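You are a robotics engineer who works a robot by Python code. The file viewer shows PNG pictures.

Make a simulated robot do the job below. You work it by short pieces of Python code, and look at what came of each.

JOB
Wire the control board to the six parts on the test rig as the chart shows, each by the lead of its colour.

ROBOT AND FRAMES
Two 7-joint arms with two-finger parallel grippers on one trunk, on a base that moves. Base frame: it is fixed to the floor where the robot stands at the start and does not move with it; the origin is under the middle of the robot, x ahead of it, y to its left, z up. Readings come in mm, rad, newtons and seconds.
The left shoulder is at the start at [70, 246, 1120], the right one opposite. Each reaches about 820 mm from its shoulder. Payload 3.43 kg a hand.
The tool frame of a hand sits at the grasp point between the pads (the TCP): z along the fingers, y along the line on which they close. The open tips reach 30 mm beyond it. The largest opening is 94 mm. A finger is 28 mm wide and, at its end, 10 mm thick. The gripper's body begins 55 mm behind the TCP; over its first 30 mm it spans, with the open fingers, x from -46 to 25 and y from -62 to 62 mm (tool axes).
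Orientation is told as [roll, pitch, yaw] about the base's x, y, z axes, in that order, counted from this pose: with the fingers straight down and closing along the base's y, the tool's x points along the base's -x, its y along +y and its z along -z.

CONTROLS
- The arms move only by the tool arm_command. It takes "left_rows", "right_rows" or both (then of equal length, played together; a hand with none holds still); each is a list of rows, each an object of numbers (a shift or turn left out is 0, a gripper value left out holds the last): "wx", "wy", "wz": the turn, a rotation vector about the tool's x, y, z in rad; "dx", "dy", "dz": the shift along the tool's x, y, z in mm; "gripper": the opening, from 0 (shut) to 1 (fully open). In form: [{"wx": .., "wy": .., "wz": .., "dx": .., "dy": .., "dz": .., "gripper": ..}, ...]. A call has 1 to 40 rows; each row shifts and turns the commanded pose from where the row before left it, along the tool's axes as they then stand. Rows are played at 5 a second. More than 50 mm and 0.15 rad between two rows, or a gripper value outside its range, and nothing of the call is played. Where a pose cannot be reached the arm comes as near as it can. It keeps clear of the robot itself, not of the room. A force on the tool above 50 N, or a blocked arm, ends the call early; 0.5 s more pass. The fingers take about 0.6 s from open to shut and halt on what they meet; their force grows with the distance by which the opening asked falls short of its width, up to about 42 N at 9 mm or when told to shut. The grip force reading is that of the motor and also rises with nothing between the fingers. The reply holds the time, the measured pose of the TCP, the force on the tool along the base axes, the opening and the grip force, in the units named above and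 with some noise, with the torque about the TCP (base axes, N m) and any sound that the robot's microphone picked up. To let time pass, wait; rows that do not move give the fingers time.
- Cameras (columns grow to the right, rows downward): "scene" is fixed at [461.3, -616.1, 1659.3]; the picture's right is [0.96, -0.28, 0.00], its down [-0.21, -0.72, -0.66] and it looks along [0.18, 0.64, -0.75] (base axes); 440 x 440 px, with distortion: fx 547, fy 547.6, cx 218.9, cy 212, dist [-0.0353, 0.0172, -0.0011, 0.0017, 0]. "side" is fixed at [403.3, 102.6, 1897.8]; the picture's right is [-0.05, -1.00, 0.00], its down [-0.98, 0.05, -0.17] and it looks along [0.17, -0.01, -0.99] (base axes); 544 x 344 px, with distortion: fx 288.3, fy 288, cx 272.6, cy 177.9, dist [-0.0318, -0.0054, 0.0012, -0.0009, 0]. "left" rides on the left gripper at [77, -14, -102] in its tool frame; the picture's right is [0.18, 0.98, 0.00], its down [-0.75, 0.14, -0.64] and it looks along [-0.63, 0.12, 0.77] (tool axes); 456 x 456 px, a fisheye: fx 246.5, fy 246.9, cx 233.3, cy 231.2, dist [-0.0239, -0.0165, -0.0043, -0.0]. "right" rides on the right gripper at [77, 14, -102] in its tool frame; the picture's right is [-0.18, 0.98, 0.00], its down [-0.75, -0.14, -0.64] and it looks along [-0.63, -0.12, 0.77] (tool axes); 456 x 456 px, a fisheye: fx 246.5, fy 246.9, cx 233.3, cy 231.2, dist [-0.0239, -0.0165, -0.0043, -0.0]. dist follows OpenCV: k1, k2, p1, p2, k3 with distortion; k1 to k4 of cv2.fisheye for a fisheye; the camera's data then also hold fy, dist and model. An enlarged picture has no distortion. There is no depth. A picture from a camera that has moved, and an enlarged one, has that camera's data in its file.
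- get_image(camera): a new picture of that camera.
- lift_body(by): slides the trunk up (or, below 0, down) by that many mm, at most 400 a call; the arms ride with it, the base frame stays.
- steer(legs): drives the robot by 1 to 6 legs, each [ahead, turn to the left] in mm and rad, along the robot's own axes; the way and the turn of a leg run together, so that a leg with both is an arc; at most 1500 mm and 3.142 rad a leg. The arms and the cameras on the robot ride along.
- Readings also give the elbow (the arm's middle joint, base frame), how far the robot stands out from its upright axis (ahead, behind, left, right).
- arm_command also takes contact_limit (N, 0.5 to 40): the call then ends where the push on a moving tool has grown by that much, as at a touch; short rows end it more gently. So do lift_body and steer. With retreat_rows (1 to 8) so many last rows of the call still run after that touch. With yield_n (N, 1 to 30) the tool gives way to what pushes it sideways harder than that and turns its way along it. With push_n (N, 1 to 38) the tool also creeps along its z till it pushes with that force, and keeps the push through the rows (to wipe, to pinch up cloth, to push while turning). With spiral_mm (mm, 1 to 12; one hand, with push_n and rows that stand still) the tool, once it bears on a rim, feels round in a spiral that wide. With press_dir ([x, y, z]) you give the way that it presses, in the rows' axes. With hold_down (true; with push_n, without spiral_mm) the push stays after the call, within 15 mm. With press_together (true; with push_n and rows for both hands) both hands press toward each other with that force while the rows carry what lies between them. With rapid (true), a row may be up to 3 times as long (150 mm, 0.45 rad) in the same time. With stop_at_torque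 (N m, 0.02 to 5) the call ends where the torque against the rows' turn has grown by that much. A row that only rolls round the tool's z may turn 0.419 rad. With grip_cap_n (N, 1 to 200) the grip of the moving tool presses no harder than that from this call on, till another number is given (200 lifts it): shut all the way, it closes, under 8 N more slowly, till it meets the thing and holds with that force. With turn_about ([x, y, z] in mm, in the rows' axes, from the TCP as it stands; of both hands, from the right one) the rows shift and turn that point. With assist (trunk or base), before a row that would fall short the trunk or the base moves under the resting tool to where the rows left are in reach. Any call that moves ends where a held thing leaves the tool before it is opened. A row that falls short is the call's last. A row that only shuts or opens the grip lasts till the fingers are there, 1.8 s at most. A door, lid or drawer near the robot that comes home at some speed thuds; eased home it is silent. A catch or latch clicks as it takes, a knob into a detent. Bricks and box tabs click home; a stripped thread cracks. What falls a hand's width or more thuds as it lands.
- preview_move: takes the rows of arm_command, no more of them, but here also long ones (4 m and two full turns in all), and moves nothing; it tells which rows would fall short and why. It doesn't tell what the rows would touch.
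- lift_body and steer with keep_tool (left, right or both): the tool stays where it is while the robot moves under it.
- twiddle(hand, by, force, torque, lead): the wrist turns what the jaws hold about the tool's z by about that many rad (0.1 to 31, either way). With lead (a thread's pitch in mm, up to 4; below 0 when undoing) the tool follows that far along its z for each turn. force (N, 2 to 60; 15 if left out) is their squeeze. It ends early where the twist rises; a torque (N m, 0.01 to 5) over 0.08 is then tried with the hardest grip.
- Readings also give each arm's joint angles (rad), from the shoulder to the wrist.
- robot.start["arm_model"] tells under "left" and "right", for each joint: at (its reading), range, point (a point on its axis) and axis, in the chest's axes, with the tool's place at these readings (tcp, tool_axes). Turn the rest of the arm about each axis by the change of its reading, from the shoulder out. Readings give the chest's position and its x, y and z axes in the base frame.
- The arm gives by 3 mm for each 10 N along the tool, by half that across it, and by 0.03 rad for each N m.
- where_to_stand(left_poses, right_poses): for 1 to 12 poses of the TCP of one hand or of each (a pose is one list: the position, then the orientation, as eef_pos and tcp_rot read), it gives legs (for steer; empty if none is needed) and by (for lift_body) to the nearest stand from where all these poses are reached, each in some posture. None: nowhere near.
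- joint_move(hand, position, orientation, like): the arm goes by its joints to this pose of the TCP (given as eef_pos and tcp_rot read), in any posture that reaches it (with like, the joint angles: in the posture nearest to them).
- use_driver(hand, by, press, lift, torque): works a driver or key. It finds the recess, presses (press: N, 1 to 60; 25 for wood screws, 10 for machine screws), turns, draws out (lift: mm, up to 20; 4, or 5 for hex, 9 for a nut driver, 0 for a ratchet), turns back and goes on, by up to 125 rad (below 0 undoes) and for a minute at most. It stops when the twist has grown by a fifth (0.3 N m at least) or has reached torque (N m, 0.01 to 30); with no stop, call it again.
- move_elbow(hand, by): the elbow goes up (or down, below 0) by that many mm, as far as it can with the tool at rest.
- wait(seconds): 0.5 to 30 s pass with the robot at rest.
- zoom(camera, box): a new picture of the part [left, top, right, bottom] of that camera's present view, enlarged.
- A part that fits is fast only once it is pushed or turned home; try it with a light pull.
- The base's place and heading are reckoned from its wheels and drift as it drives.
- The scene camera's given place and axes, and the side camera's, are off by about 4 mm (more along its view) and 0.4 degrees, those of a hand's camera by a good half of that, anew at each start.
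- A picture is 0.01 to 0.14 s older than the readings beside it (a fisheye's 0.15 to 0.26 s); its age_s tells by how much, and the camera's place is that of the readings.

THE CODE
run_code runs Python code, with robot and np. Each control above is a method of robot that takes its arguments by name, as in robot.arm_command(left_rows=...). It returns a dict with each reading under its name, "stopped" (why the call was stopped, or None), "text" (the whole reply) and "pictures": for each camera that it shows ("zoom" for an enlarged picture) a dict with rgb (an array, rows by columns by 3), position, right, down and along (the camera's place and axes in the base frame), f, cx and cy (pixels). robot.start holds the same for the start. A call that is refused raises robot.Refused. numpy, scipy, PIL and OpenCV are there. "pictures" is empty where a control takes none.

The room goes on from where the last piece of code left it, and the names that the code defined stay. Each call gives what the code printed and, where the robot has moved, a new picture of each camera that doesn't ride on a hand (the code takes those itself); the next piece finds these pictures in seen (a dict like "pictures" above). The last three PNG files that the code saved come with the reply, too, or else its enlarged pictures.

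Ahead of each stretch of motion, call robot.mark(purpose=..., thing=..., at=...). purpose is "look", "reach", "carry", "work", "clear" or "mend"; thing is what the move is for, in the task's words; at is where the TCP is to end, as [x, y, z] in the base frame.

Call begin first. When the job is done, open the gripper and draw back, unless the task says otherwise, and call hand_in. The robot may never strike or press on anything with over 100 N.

Request:
begin()

```text
The code runs in /workdir/runs/start0.
time_s: 0.0
left_eef_pos: [501.9, 326.4, 1080.4]
left_tcp_rot: [0.0, -0.001, 0.001]
left_wrist_force: [0.5, -0.1, 0.1]
left_torque: [0.0, 0.0, -0.03]
left_finger_gap: 93.9
left_finger_force: 0.1
left_joint angles: [2.817, 0.061, -0.175, 1.67, 0.377, -1.346, 0.195]
left_elbow: [191.0, 269.4, 1381.2]
right_eef_pos: [356.7, -46.9, 1109.0]
right_tcp_rot: [0.001, -0.002, -0.002]
right_wrist_force: [0.5, -0.2, -0.6]
right_torque: [0.01, 0.02, 0.0]
right_finger_gap: 93.9
right_finger_force: 0.0
right_joint angles: [2.449, 0.511, 1.26, 1.99, 1.789, 1.742, -2.372]
right_elbow: [248.0, -362.9, 1317.6]
trunk travel left (down, up): [-700.0, 140.0]
robot x, y, heading: [1.7, 4.3, -0.002]
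stands out: [549.0, 272.0, 389.0, 431.0]
chest position: [0.7, 0.3, 1120.3]
chest axes: [[1.0, 0.0, -0.0001], [0.0, 1.0, 0.0], [0.0001, 0.0, 1.0]]
at 0 s; pictures: scene, side
```

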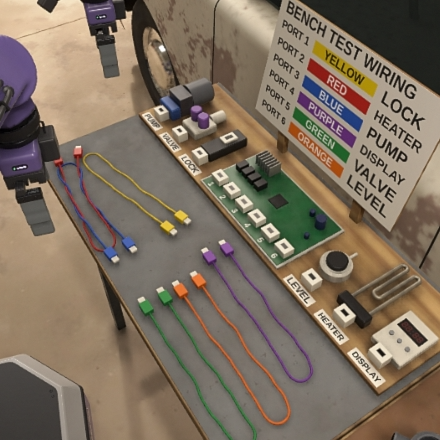

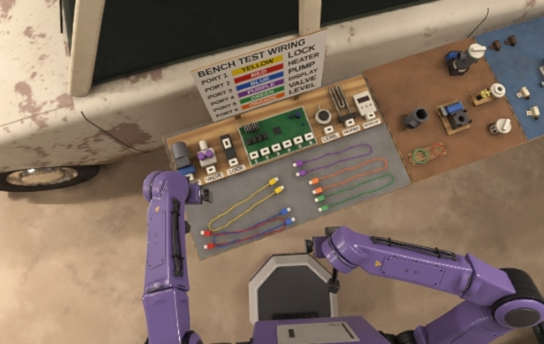

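```python
print(robot.start.keys())
for k,v in robot.start.items():
    if k not in('pictures','text'): print(k,v)
for c,p in robot.start['pictures'].items():
    print(c,{k:v for k,v in p.items() if k!='rgb'})
r=robot.zoom(camera='scene',box=[240,0,440,240])
r=robot.zoom(camera='scene',box=[130,70,290,230])
r=robot.zoom(camera='scene',box=[260,220,440,400])
```

```text
dict_keys(['stopped', 'text', 'time_s', 'left_eef_pos', 'left_tcp_rot', 'left_wrist_force', 'left_torque', 'left_finger_gap', 'left_finger_force', 'left_joint angles', 'left_elbow', 'right_eef_pos', 'right_tcp_rot', 'right_wrist_force', 'right_torque', 'right_finger_gap', 'right_finger_force', 'right_joint angles', 'right_elbow', 'trunk travel left (down, up)', 'robot x, y, heading', 'stands out', 'chest position', 'chest axes', 'pictures', 'arm_model'])
stopped None
time_s 0.0
left_eef_pos [501.9, 326.4, 1080.4]
left_tcp_rot [0.0, -0.001, 0.001]
left_wrist_force [0.5, -0.1, 0.1]
left_torque [0.0, 0.0, -0.03]
left_finger_gap 93.9
left_finger_force 0.1
left_joint angles [2.817, 0.061, -0.175, 1.67, 0.377, -1.346, 0.195]
left_elbow [191.0, 269.4, 1381.2]
right_eef_pos [356.7, -46.9, 1109.0]
right_tcp_rot [0.001, -0.002, -0.002]
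right_wrist_force [0.5, -0.2, -0.6]
right_torque [0.01, 0.02, 0.0]
right_finger_gap 93.9
right_finger_force 0.0
right_joint angles [2.449, 0.511, 1.26, 1.99, 1.789, 1.742, -2.372]
right_elbow [248.0, -362.9, 1317.6]
trunk travel left (down, up) [-700.0, 140.0]
robot x, y, heading [1.7, 4.3, -0.002]
stands out [549.0, 272.0, 389.0, 431.0]
chest position [0.7, 0.3, 1120.3]
chest axes [[1.0, 0.0, -0.0001], [0.0, 1.0, 0.0], [0.0001, 0.0, 1.0]]
arm_model {'left': {'at': [2.81644, 0.06109, -0.17488, 1.67098, 0.37769, -1.3453, 0.1946], 'range': [[-1.15192, 2.96706], [-0.40143, 2.56563], [-2.56563, 2.56563], [0.03491, 2.51327], [-2.86234, 2.86234], [-2.86234, 2.86234], [-3.00197, 3.00197]], 'point': [[69.9, 177.0, 0.1], [69.9, 246.2, 0.1], [97.5, 251.5, 82.3], [189.7, 269.0, 264.3], [297.5, 289.2, 246.6], [500.6, 327.1, 151.7], [500.7, 327.1, 96.7]], 'axis': [[0.0, -1.0, 0.0], [-0.9477, 0.0, 0.3193], [-0.3187, -0.0609, -0.9459], [-0.1841, 0.9829, -0.0013], [-0.8933, -0.1667, 0.4174], [-0.1677, -0.8496, 0.5], [-0.0005, -0.0001, 1.0]], 'slides': [False, False, False, False, False, False, False], 'tcp': [500.7, 327.1, -38.3], 'tool_axes': [[-1.0, -0.0001, -0.0005], [-0.0001, 1.0, 0.0001], [0.0005, 0.0001, -1.0]]}, 'right': {'at': [2.4494, 0.51225, 1.2603, 1.98898, 1.78861, 1.74114, -2.37103], 'range': [[-1.15192, 2.96706], [-0.40143, 2.56563], [-2.56563, 2.56563], [0.03491, 2.51327], [-2.86234, 2.86234], [-2.86234, 2.86234], [-3.00197, 3.00197]], 'point': [[69.9, -177.1, 0.1], [69.9, -246.3, 0.1], [118.2, -288.9, 58.4], [246.7, -363.6, 199.2], [296.2, -264.4, 206.3], [355.6, -46.7, 178.5], [355.7, -46.7, 123.5]], 'axis': [[0.0, -1.0, 0.0], [0.7699, 0.0, -0.6382], [0.5563, -0.4902, 0.6711], [-0.6375, 0.2663, 0.723], [0.2612, 0.9575, -0.1224], [-0.6015, 0.6225, -0.5008], [0.0013, 0.0003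, -1.0]], 'slides': [False, False, False, False, False, False, False], 'tcp': [355.8, -46.6, -11.5], 'tool_axes': [[-1.0, 0.0016, -0.0013], [0.0016, 1.0, 0.0003], [0.0013, 0.0003, -1.0]]}}
scene {'position': array([ 461.3, -616.1, 1659.3]), 'right': array([ 0.961 , -0.2766,  0.    ]), 'down': array([-0.2074, -0.7206, -0.6616]), 'along': array([ 0.183 ,  0.6357, -0.7499]), 'f': 547.0, 'cx': 218.9, 'cy': 212.0, 'fy': 547.6, 'dist': array([-0.0353,  0.0172, -0.0011,  0.0017,  0.    ]), 'model': 'radial', 'age_s': 0.049}
right {'position': array([ 280.7,  -32.7, 1208.6]), 'right': array([ 0.1854,  0.9827, -0.0014]), 'down': array([ 0.7542, -0.1414,  0.6413]), 'along': array([ 0.6299, -0.1199, -0.7674]), 'f': 246.5, 'cx': 233.3, 'cy': 231.2, 'fy': 246.9, 'dist': array([-0.0239, -0.0165, -0.0043, -0.    ]), 'model': 'fisheye', 'age_s': 0.171}
left {'position': array([ 425.7,  313.4, 1182.6]), 'right': array([-1.853e-01,  9.827e-01, -4.000e-04]), 'down': array([0.7538, 0.1424, 0.6416]), 'along': array([ 0.6305,  0.1184, -0.7671]), 'f': 246.5, 'cx': 233.3, 'cy': 231.2, 'fy': 246.9, 'dist': array([-0.0239, -0.0165, -0.0043, -0.    ]), 'model': 'fisheye', 'age_s': 0.174}
side {'position': array([ 403.3,  102.6, 1897.8]), 'right': array([-0.0475, -0.9989,  0.    ]), 'down': array([-0.9844,  0.0468, -0.1698]), 'along': array([ 0.1696, -0.0081, -0.9855]), 'f': 288.3, 'cx': 272.6, 'cy': 177.9, 'fy': 288.0, 'dist': array([-0.0318, -0.0054,  0.0012, -0.0009,  0.    ]), 'model': 'radial', 'age_s': 0.101}
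at 0 s; pictures: 002_zoom.png, 003_zoom.png, 004_zoom.png
```

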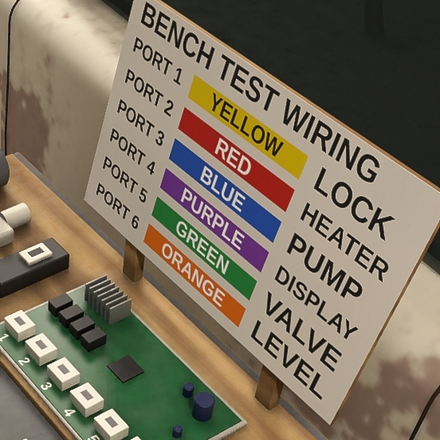

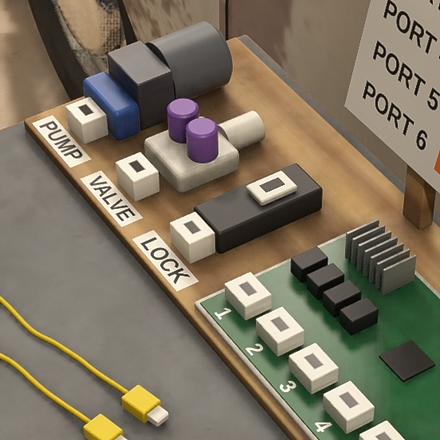

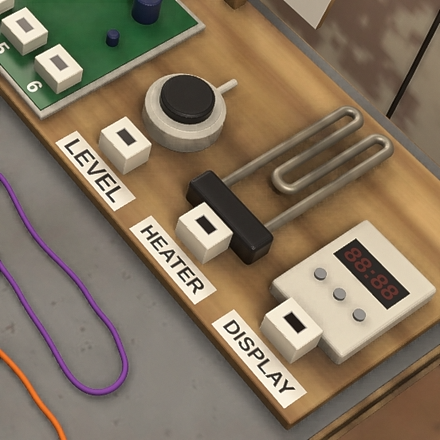

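```python
r=robot.zoom(camera='scene',box=[40,130,200,290])
r=robot.zoom(camera='scene',box=[130,225,250,345])
r=robot.zoom(camera='side',box=[155,70,415,270])
```

```text
at 0 s; pictures: 005_zoom.png, 006_zoom.png, 007_zoom.png
```

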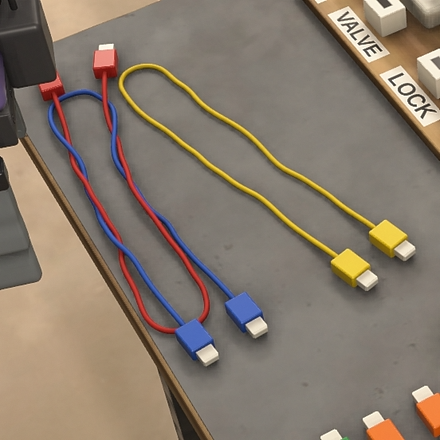

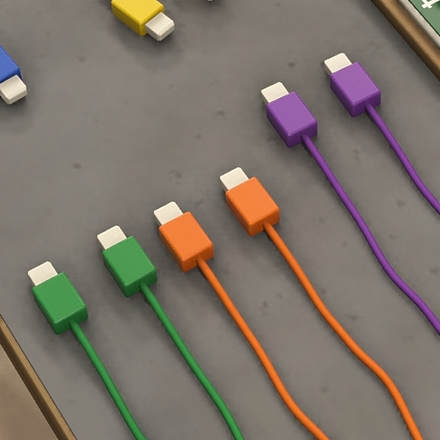

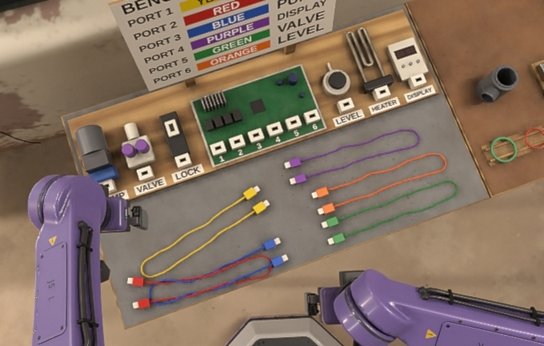

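```python
from PIL import Image
import cv2
for c in ['left','right']:
    r=robot.get_image(camera=c)
    p=r['pictures'][c]
    Image.fromarray(p['rgb']).resize((912,912),Image.LANCZOS).save(f'{c}0.png')
import os; print(os.listdir('.'))
```

```text
['now.json', '.link', 'left0.png', '.new', '.mark', '.shown', 'right0.png', 'printed.txt', 'pics']
at 0 s; pictures: left0.png, right0.png
```

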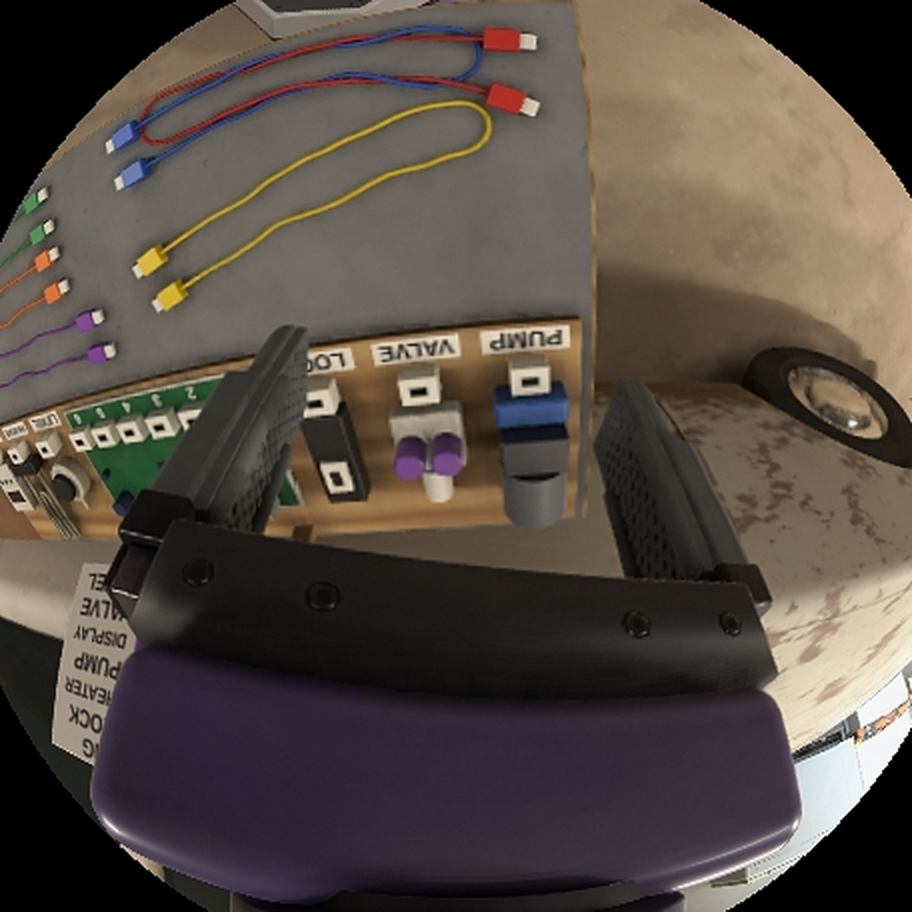

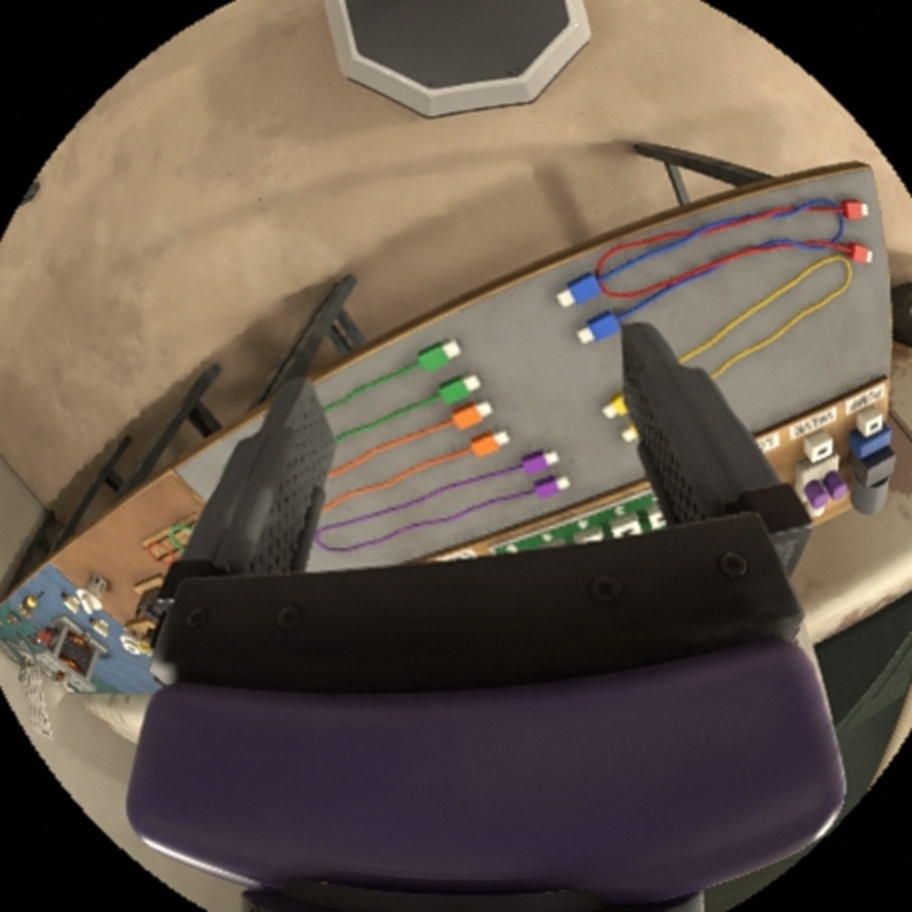

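```python
import numpy as np, cv2, json, pickle
from PIL import Image, ImageDraw
from scipy.spatial.transform import Rotation as Rot
np.set_printoptions(precision=2,suppress=True,linewidth=160)
def camR(p):
    R=np.array([p['right'],p['down'],p['along']],float)
    U,S,V=np.linalg.svd(R); return U@V
def Kmat(p): return np.array([[p['f'],0,p['cx']],[0,p.get('fy',p['f']),p['cy']],[0,0,1.]])
def ray(p,uv):
    uv=np.array(uv,float).reshape(-1,1,2)
    m=p.get('model')
    if m=='fisheye': n=cv2.fisheye.undistortPoints(uv,Kmat(p),np.array(p['dist'],float))
    elif m=='radial': n=cv2.undistortPoints(uv,Kmat(p),np.array(p['dist'],float))
    else: n=(uv-np.array([p['cx'],p['cy']]))/np.array([p['f'],p.get('fy',p['f'])])
    n=n.reshape(-1,2); d=np.c_[n,np.ones(len(n))]@camR(p)
    d/=np.linalg.norm(d,axis=1)[:,None]
    return d[0] if len(d)==1 else d
def proj(p,P):
    P=np.array(P,float).reshape(-1,3); c=(P-p['position'])@camR(p).T
    m=p.get('model')
    if m=='fisheye': uv=cv2.fisheye.projectPoints(c.reshape(-1,1,3),np.zeros(3),np.zeros(3),Kmat(p),np.array(p['dist'],float))[0]
    elif m=='radial': uv=cv2.projectPoints(c,np.zeros(3),np.zeros(3),Kmat(p),np.array(p['dist'],float))[0]
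    else: uv=c[:,:2]/c[:,2:]*np.array([p['f'],p.get('fy',p['f'])])+np.array([p['cx'],p['cy']])
    uv=uv.reshape(-1,2); return uv[0] if len(uv)==1 else uv
def onz(p,uv,z):
    d=ray(p,uv); return p['position']+d*((z-p['position'][2])/d[...,2])[...,None]
def tri(obs):
    A=np.zeros((3,3));b=np.zeros(3)
    for p,uv in obs:
        d=ray(p,uv);M=np.eye(3)-np.outer(d,d);A+=M;b+=M@p['position']
    X=np.linalg.solve(A,b)
    return X,[round(float(np.linalg.norm(np.cross(X-p['position'],ray(p,uv)))),1) for p,uv in obs]
Z={}
def zoom(cam,box,name=None,scale=2):
    r=robot.zoom(camera=cam,box=[int(b) for b in box]); p=r['pictures']['zoom']
    if name:
        Z[name]=p
        im=Image.fromarray(p['rgb']); im=im.resize((im.width*scale,im.height*scale),Image.LANCZOS); im.save(name+'.png')
    return p
def U(uv,s=2): return (np.array(uv,float)+0.5)/s-0.5
p=zoom('scene',[200,160,300,260],'sc_ports')
print({k:v for k,v in p.items() if k!='rgb'},p['rgb'].shape)
p=zoom('side',[240,118,330,175],'sd_ports')
print({k:v for k,v in p.items() if k!='rgb'},p['rgb'].shape)
p=zoom('left',[25,170,135,280],'l_ports')
print({k:v for k,v in p.items() if k!='rgb'},p['rgb'].shape)
```

```text
{'position': array([ 461.3, -616.1, 1659.3]), 'right': array([ 0.96, -0.28,  0.  ]), 'down': array([-0.21, -0.72, -0.66]), 'along': array([ 0.18,  0.64, -0.75]), 'f': 2406.3, 'cx': 83.0, 'cy': 228.6, 'age_s': 0.049} (440, 440, 3)
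{'position': array([ 403.3,  102.6, 1897.8]), 'right': array([-0.05, -1.  ,  0.  ]), 'down': array([-0.98,  0.05, -0.17]), 'along': array([ 0.17, -0.01, -0.99]), 'f': 1737.3, 'cx': 196.7, 'cy': 362.9, 'age_s': 0.101} (346, 544, 3)
{'position': array([ 425.7,  313.4, 1182.6]), 'right': array([-0.19,  0.98, -0.  ]), 'down': array([0.75, 0.14, 0.64]), 'along': array([ 0.63,  0.12, -0.77]), 'f': 559.8, 'cx': 692.8, 'cy': 249.7, 'age_s': 0.174} (456, 456, 3)
at 0 s; pictures: sc_ports.png, sd_ports.png, l_ports.png
```

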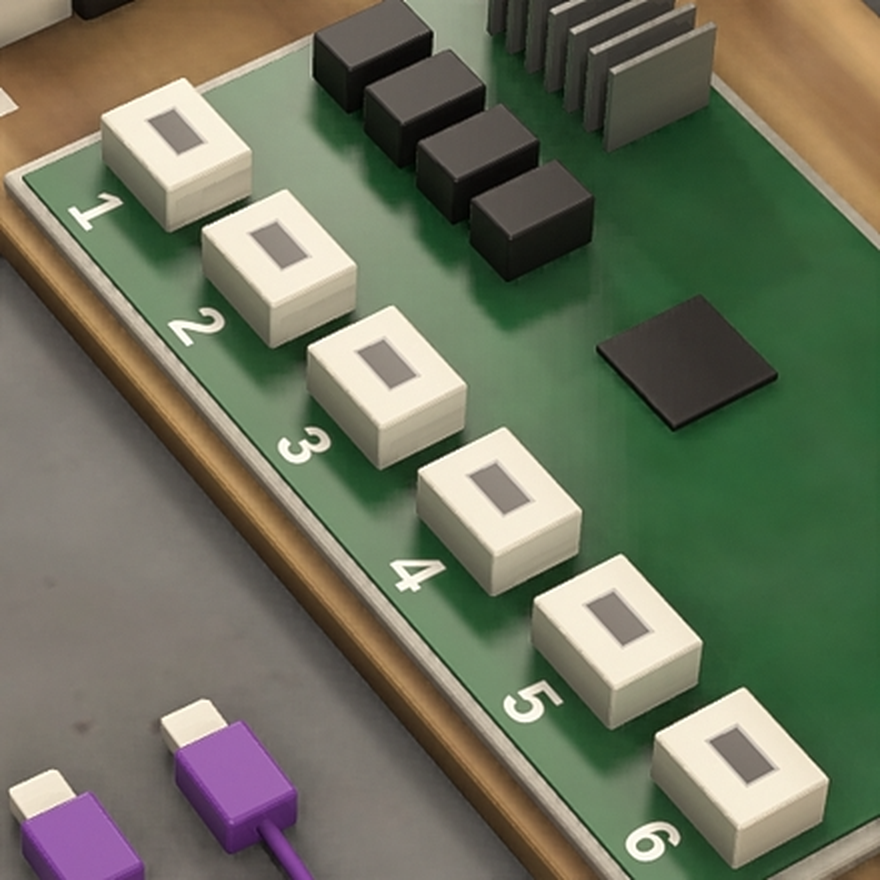

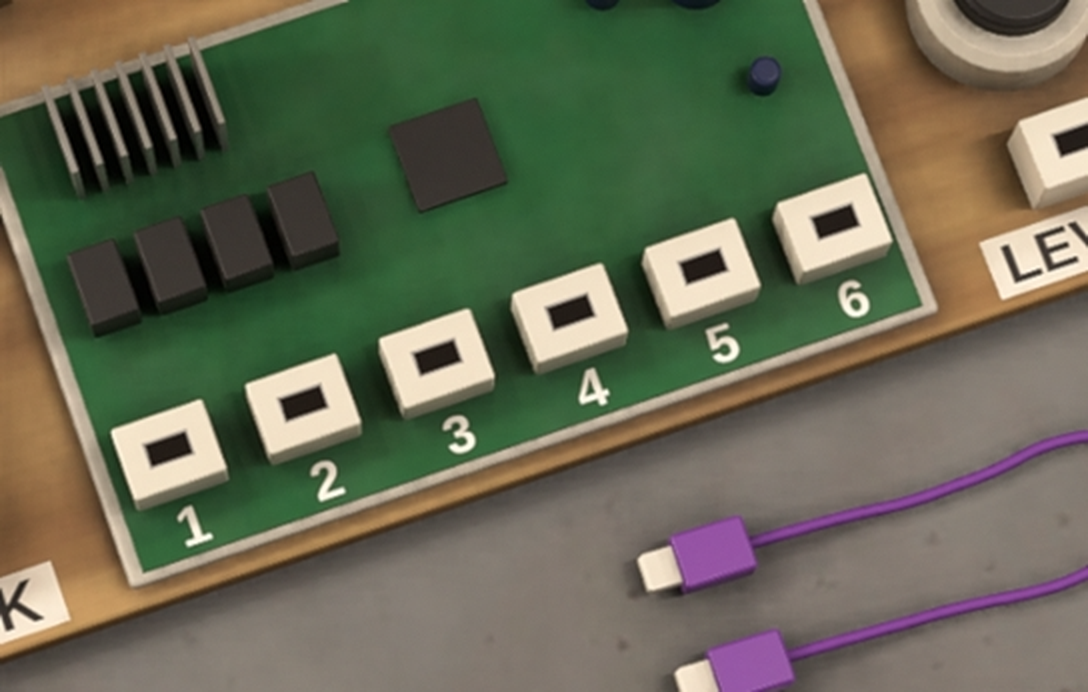

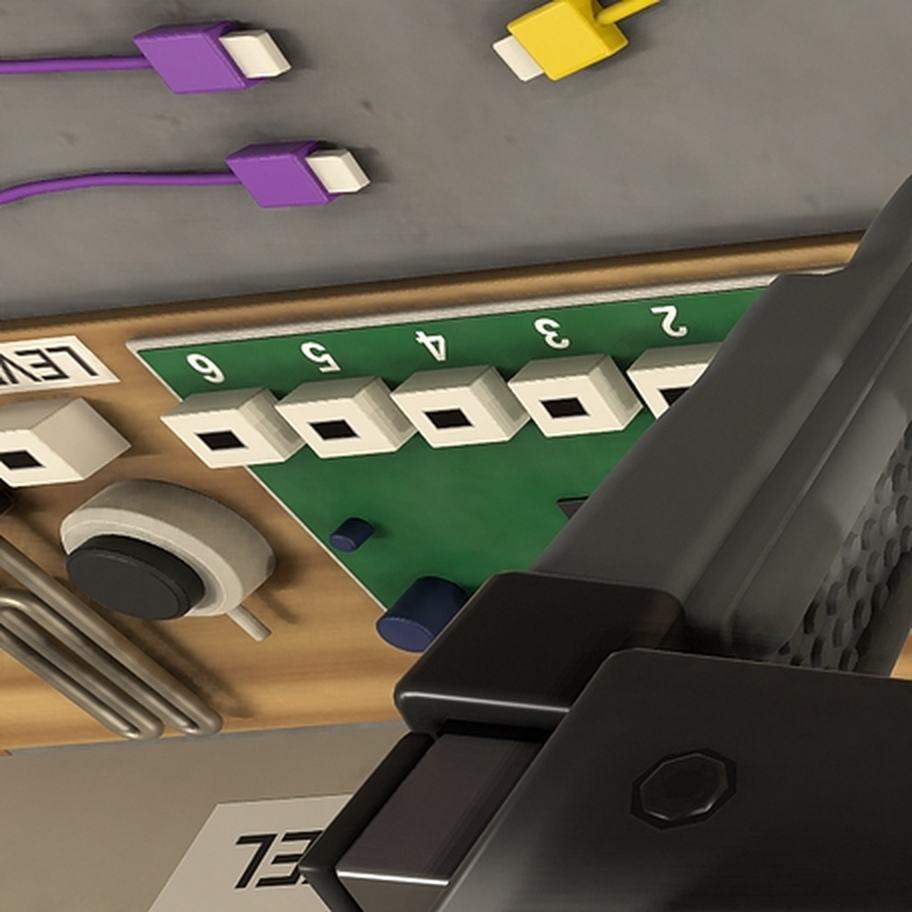

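```python
sc={1:(175.5,129.5),2:(278,244),3:(386,362.5),4:(499,488),5:(617,618),6:(742,754.5)}
sd={1:(168.5,449.5),2:(303.5,403),3:(436.5,357),4:(570,312),5:(702.5,266),6:(835,221)}
lf={3:(563,407),4:(447.5,418),5:(334,429),6:(221,440)}
for i in sc:
    o=[(Z['sc_ports'],U(sc[i])),(Z['sd_ports'],U(sd[i]))]
    print(i,tri(o), tri(o+[(Z['l_ports'],U(lf[i]))]) if i in lf else '')
p=zoom('scene',[140,90,230,180],'sc_L')
p=zoom('side',[165,140,255,197],'sd_L')
p=zoom('left',[140,150,300,260],'l_L')
```

```text
1 (array([679.33, 159.13, 859.31]), [7.5, 7.5]) 
2 (array([691.95, 116.93, 859.02]), [7.3, 7.3]) 
3 (array([704.73,  75.13, 858.58]), [7.2, 7.2]) (array([703.28,  73.37, 861.07]), [7.9, 6.8, 2.0])
4 (array([717.35,  32.94, 858.03]), [7.2, 7.2]) (array([716.  ,  31.43, 860.54]), [7.7, 6.9, 1.7])
5 (array([730.08,  -9.14, 857.87]), [7.0, 7.0]) (array([728.82, -10.41, 860.23]), [7.5, 6.8, 1.5])
6 (array([742.78, -51.44, 857.77]), [7.1, 7.1]) (array([741.6 , -52.51, 860.1 ]), [7.5, 6.9, 1.3])
at 0 s; pictures: sc_L.png, sd_L.png, l_L.png
```

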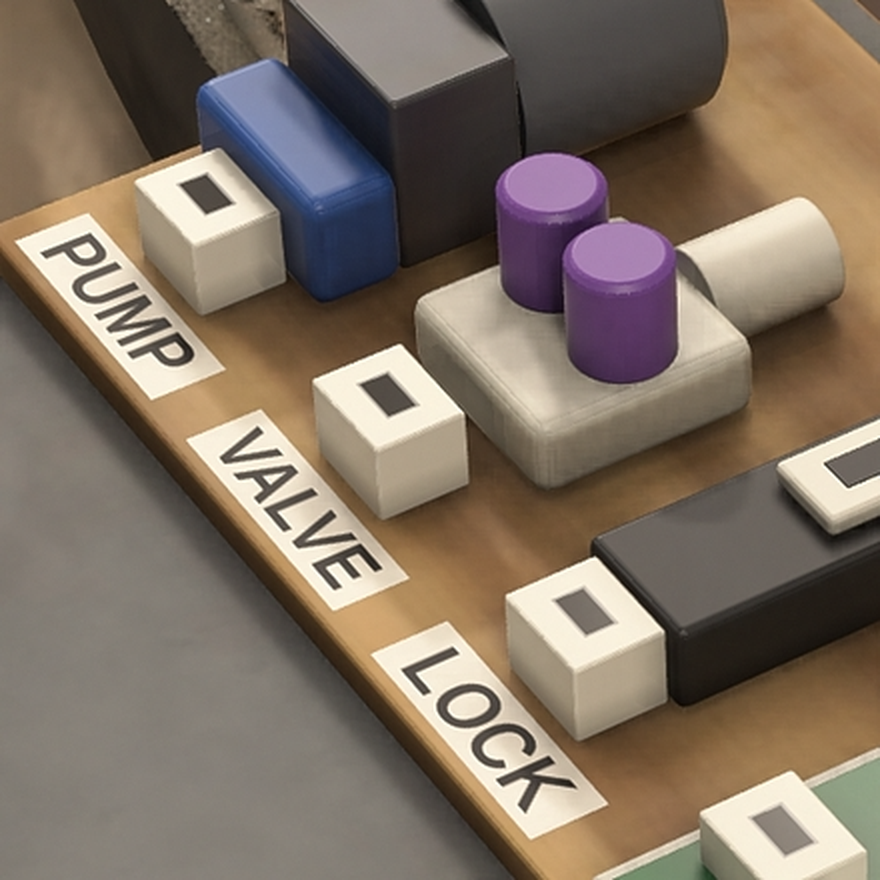

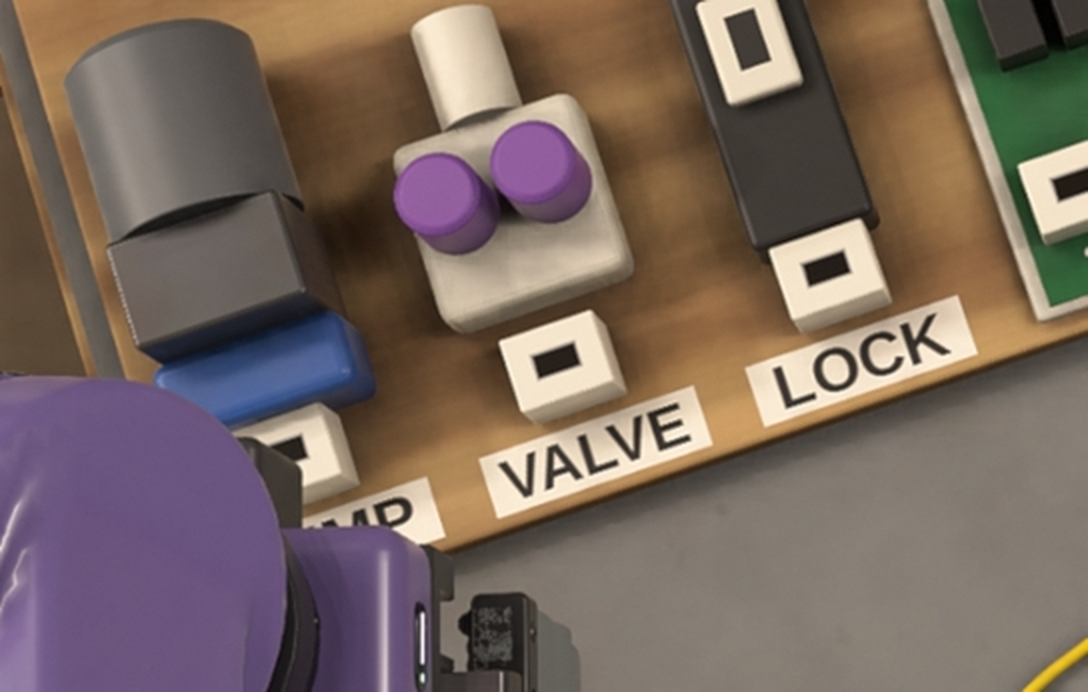

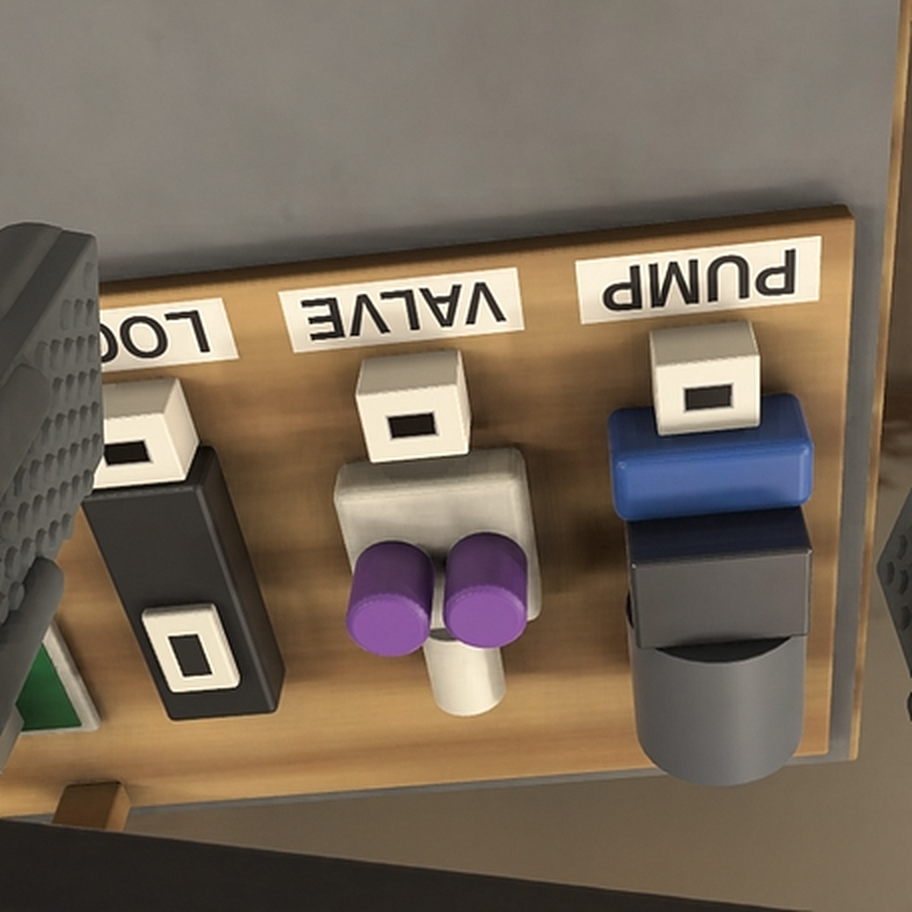

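```python
p=zoom('scene',[290,260,400,370],'sc_R')
p=zoom('side',[300,90,390,147],'sd_R')
p=zoom('left',[25,0,275,160],'l_leads')
```

```text
at 0 s; pictures: sc_R.png, sd_R.png, l_leads.png
```

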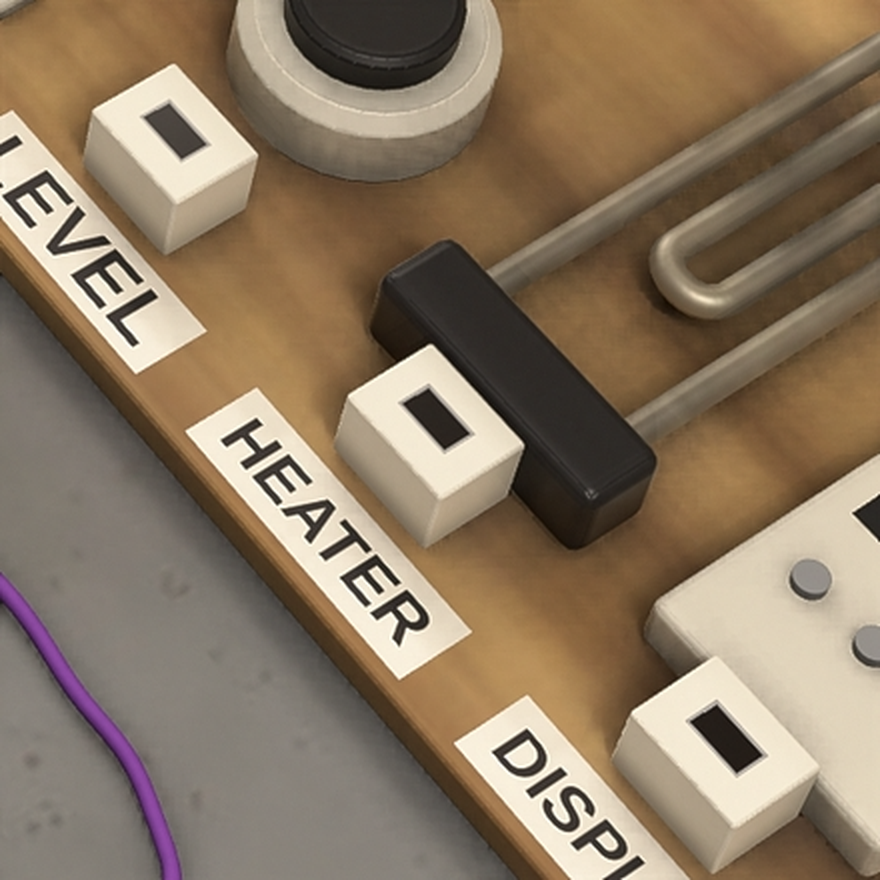

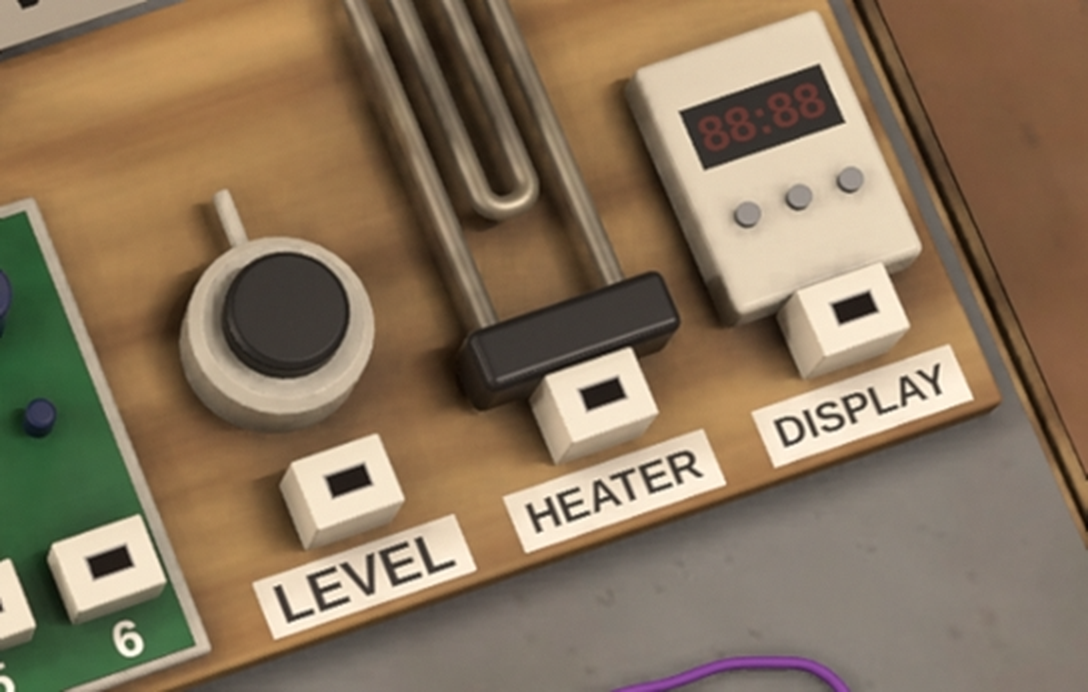

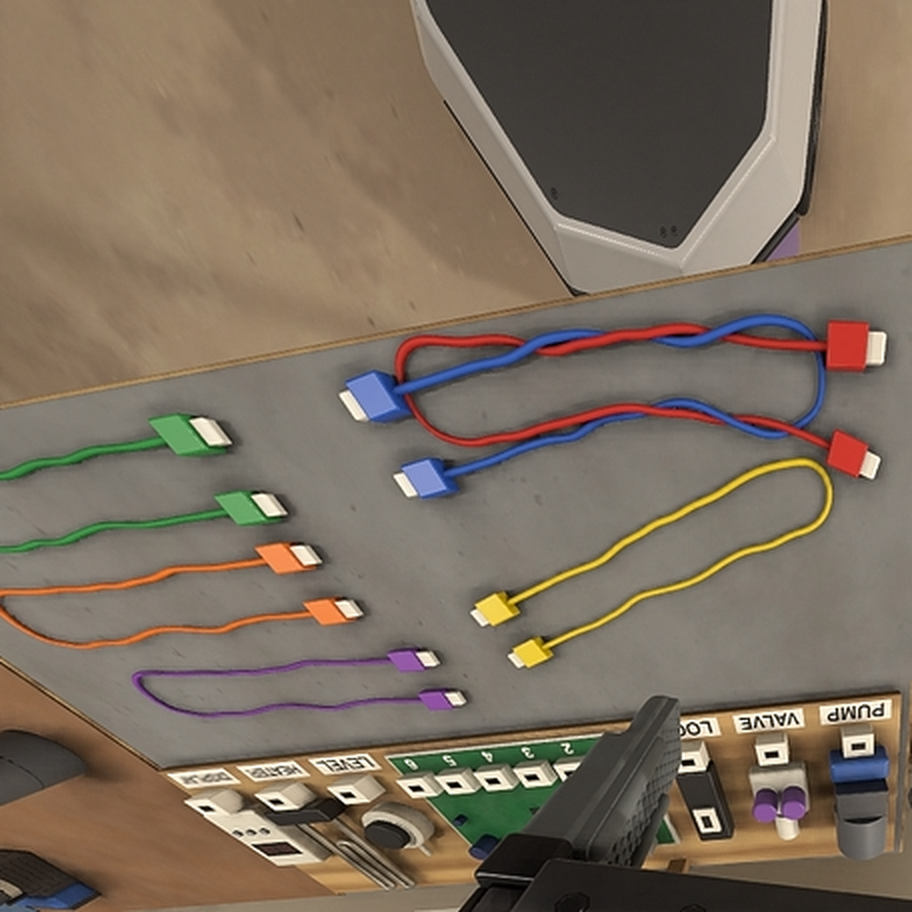

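```python
p=zoom('left',[180,0,280,70],'l_rb1')
p=zoom('left',[120,0,200,70],'l_rb2')
p=zoom('left',[45,20,135,110],'l_rb3')
```

```text
at 0 s; pictures: l_rb1.png, l_rb2.png, l_rb3.png
```

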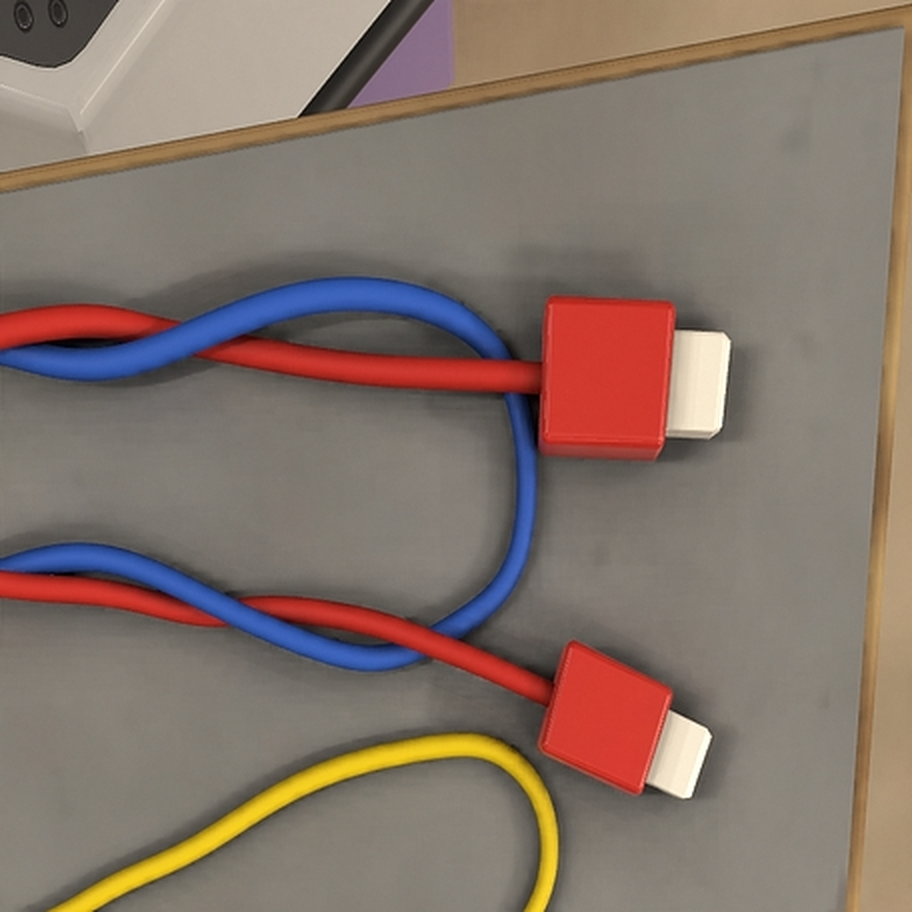

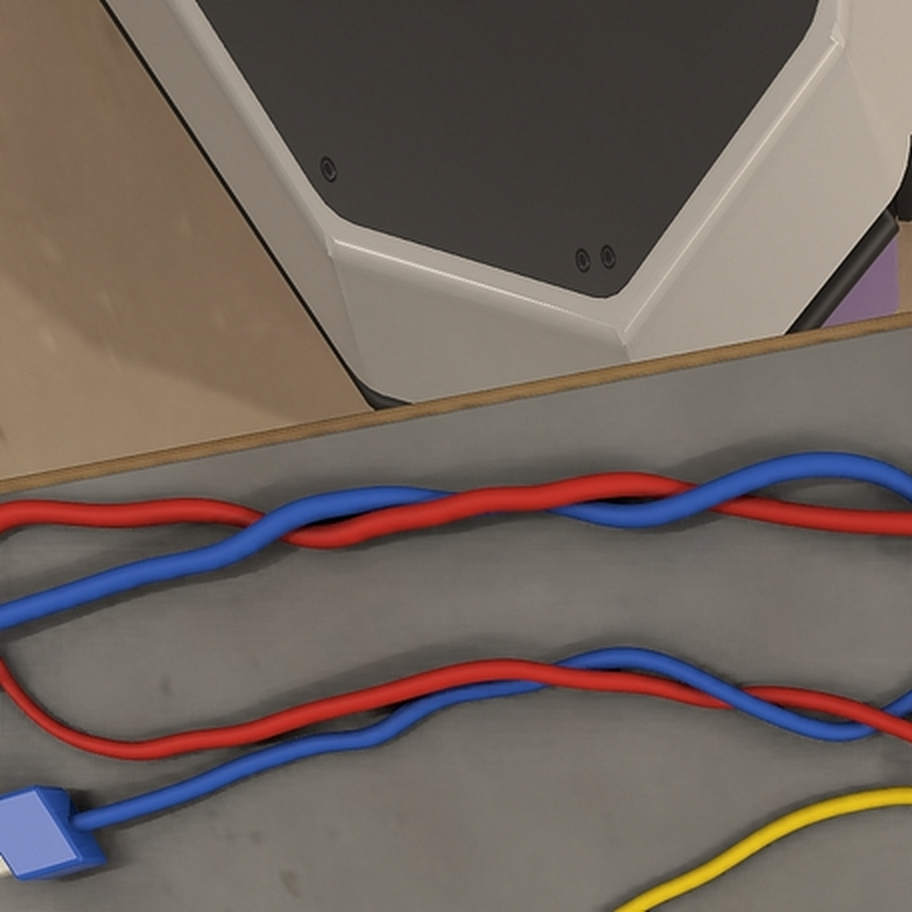

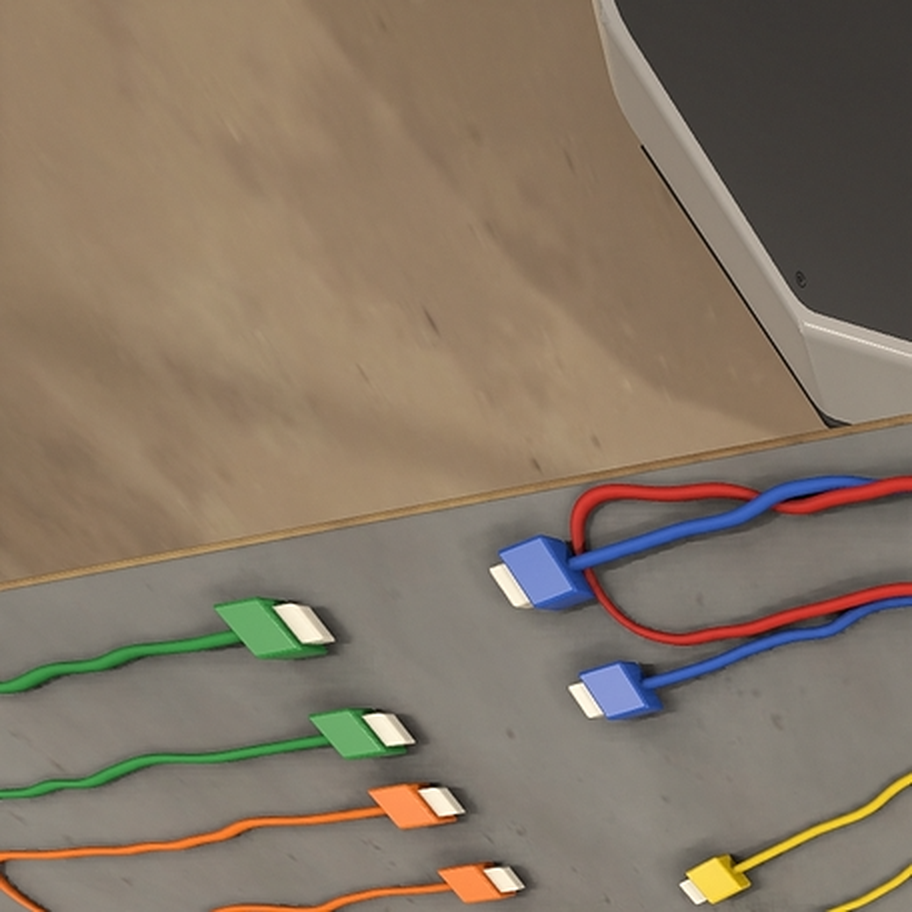

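```python
p=zoom('scene',[45,140,120,215],'sc_rb1')
p=zoom('scene',[70,195,145,270],'sc_rb2')
p=zoom('side',[200,198,300,258],'sd_rb')
```

```text
at 0 s; pictures: sc_rb1.png, sc_rb2.png, sd_rb.png
```

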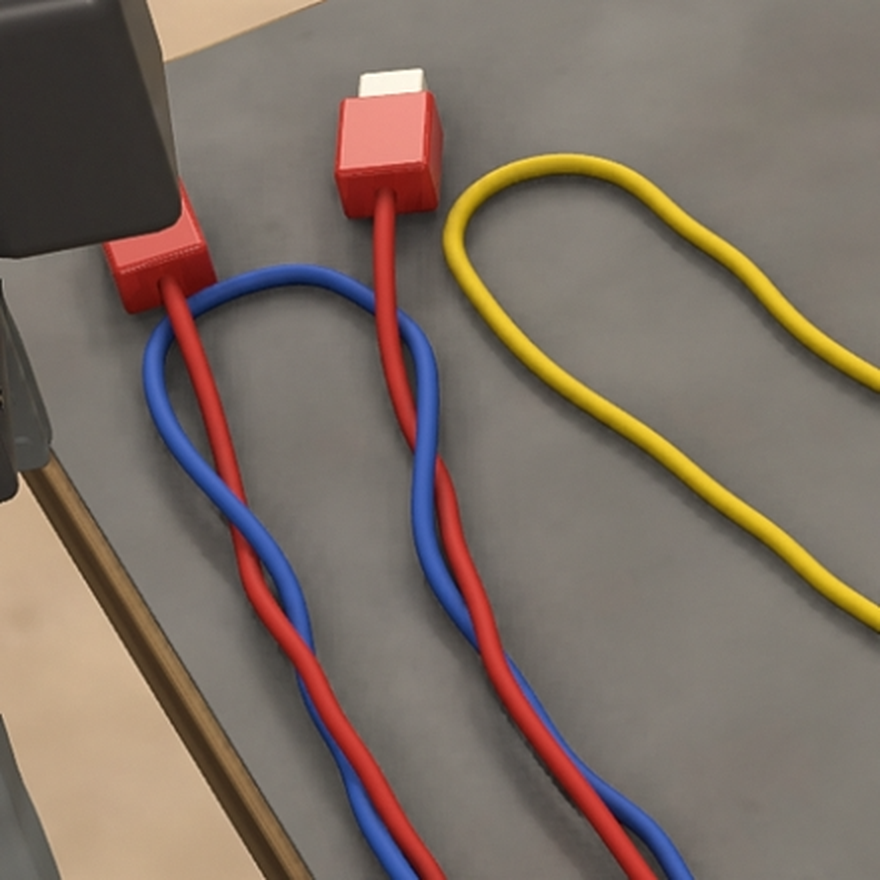

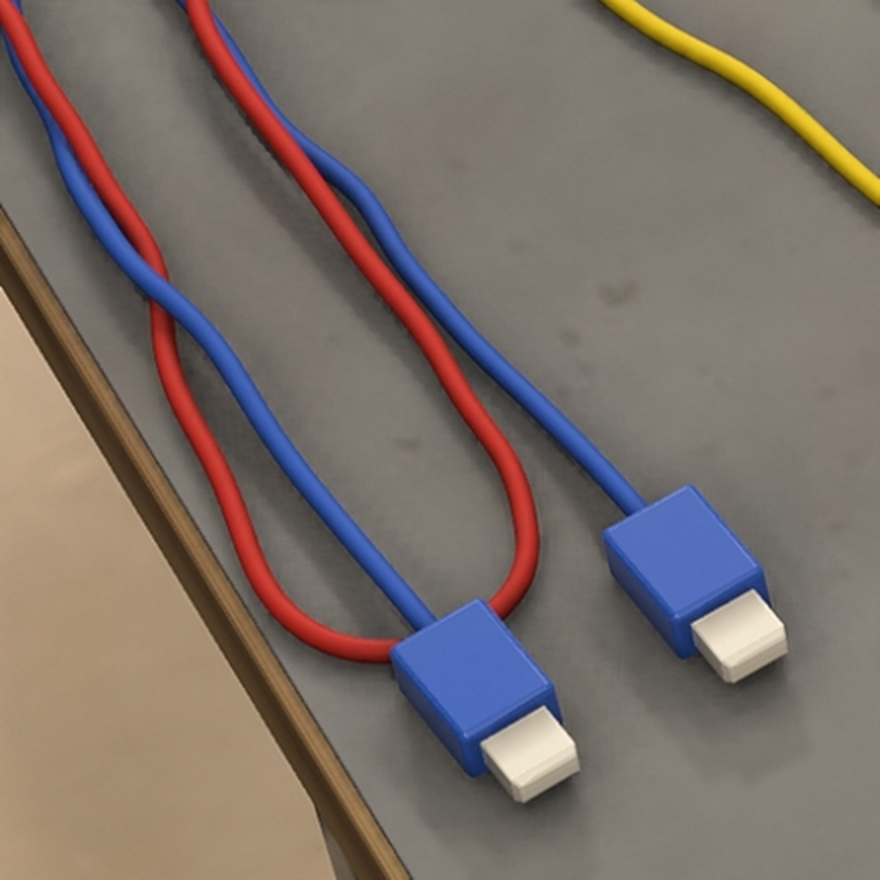

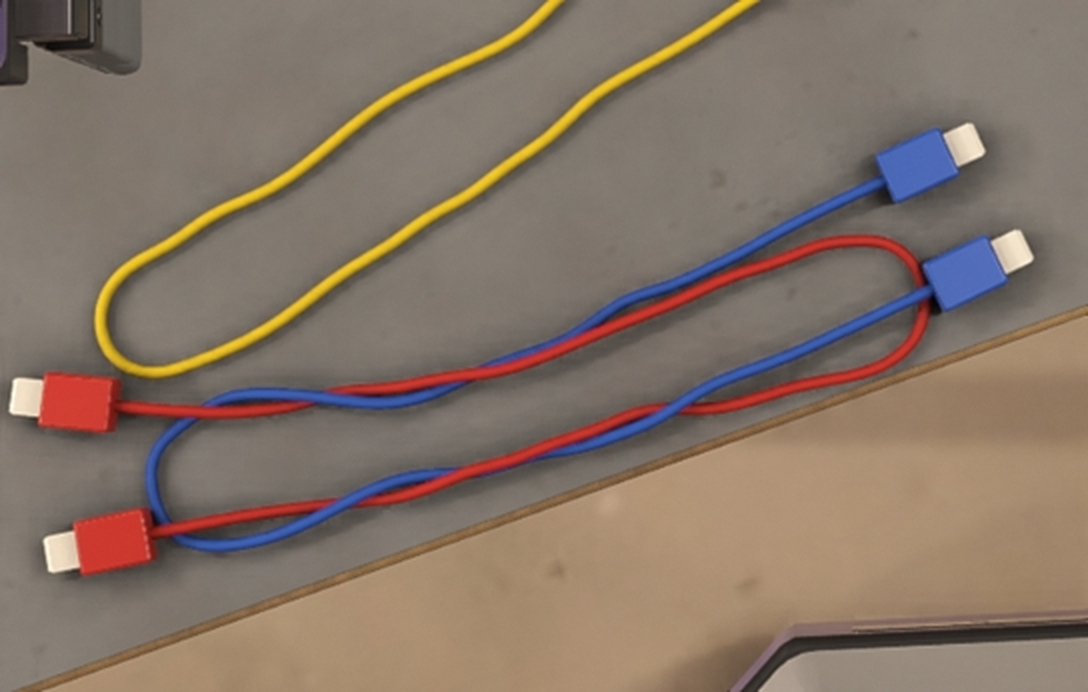

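```python
p=zoom('scene',[0,100,140,240],'sc_grip')
p=zoom('scene',[60,0,150,90],'sc_gripL')
p=zoom('side',[262,158,352,215],'sd_plugs')
```

```text
at 0 s; pictures: sc_grip.png, sc_gripL.png, sd_plugs.png
```

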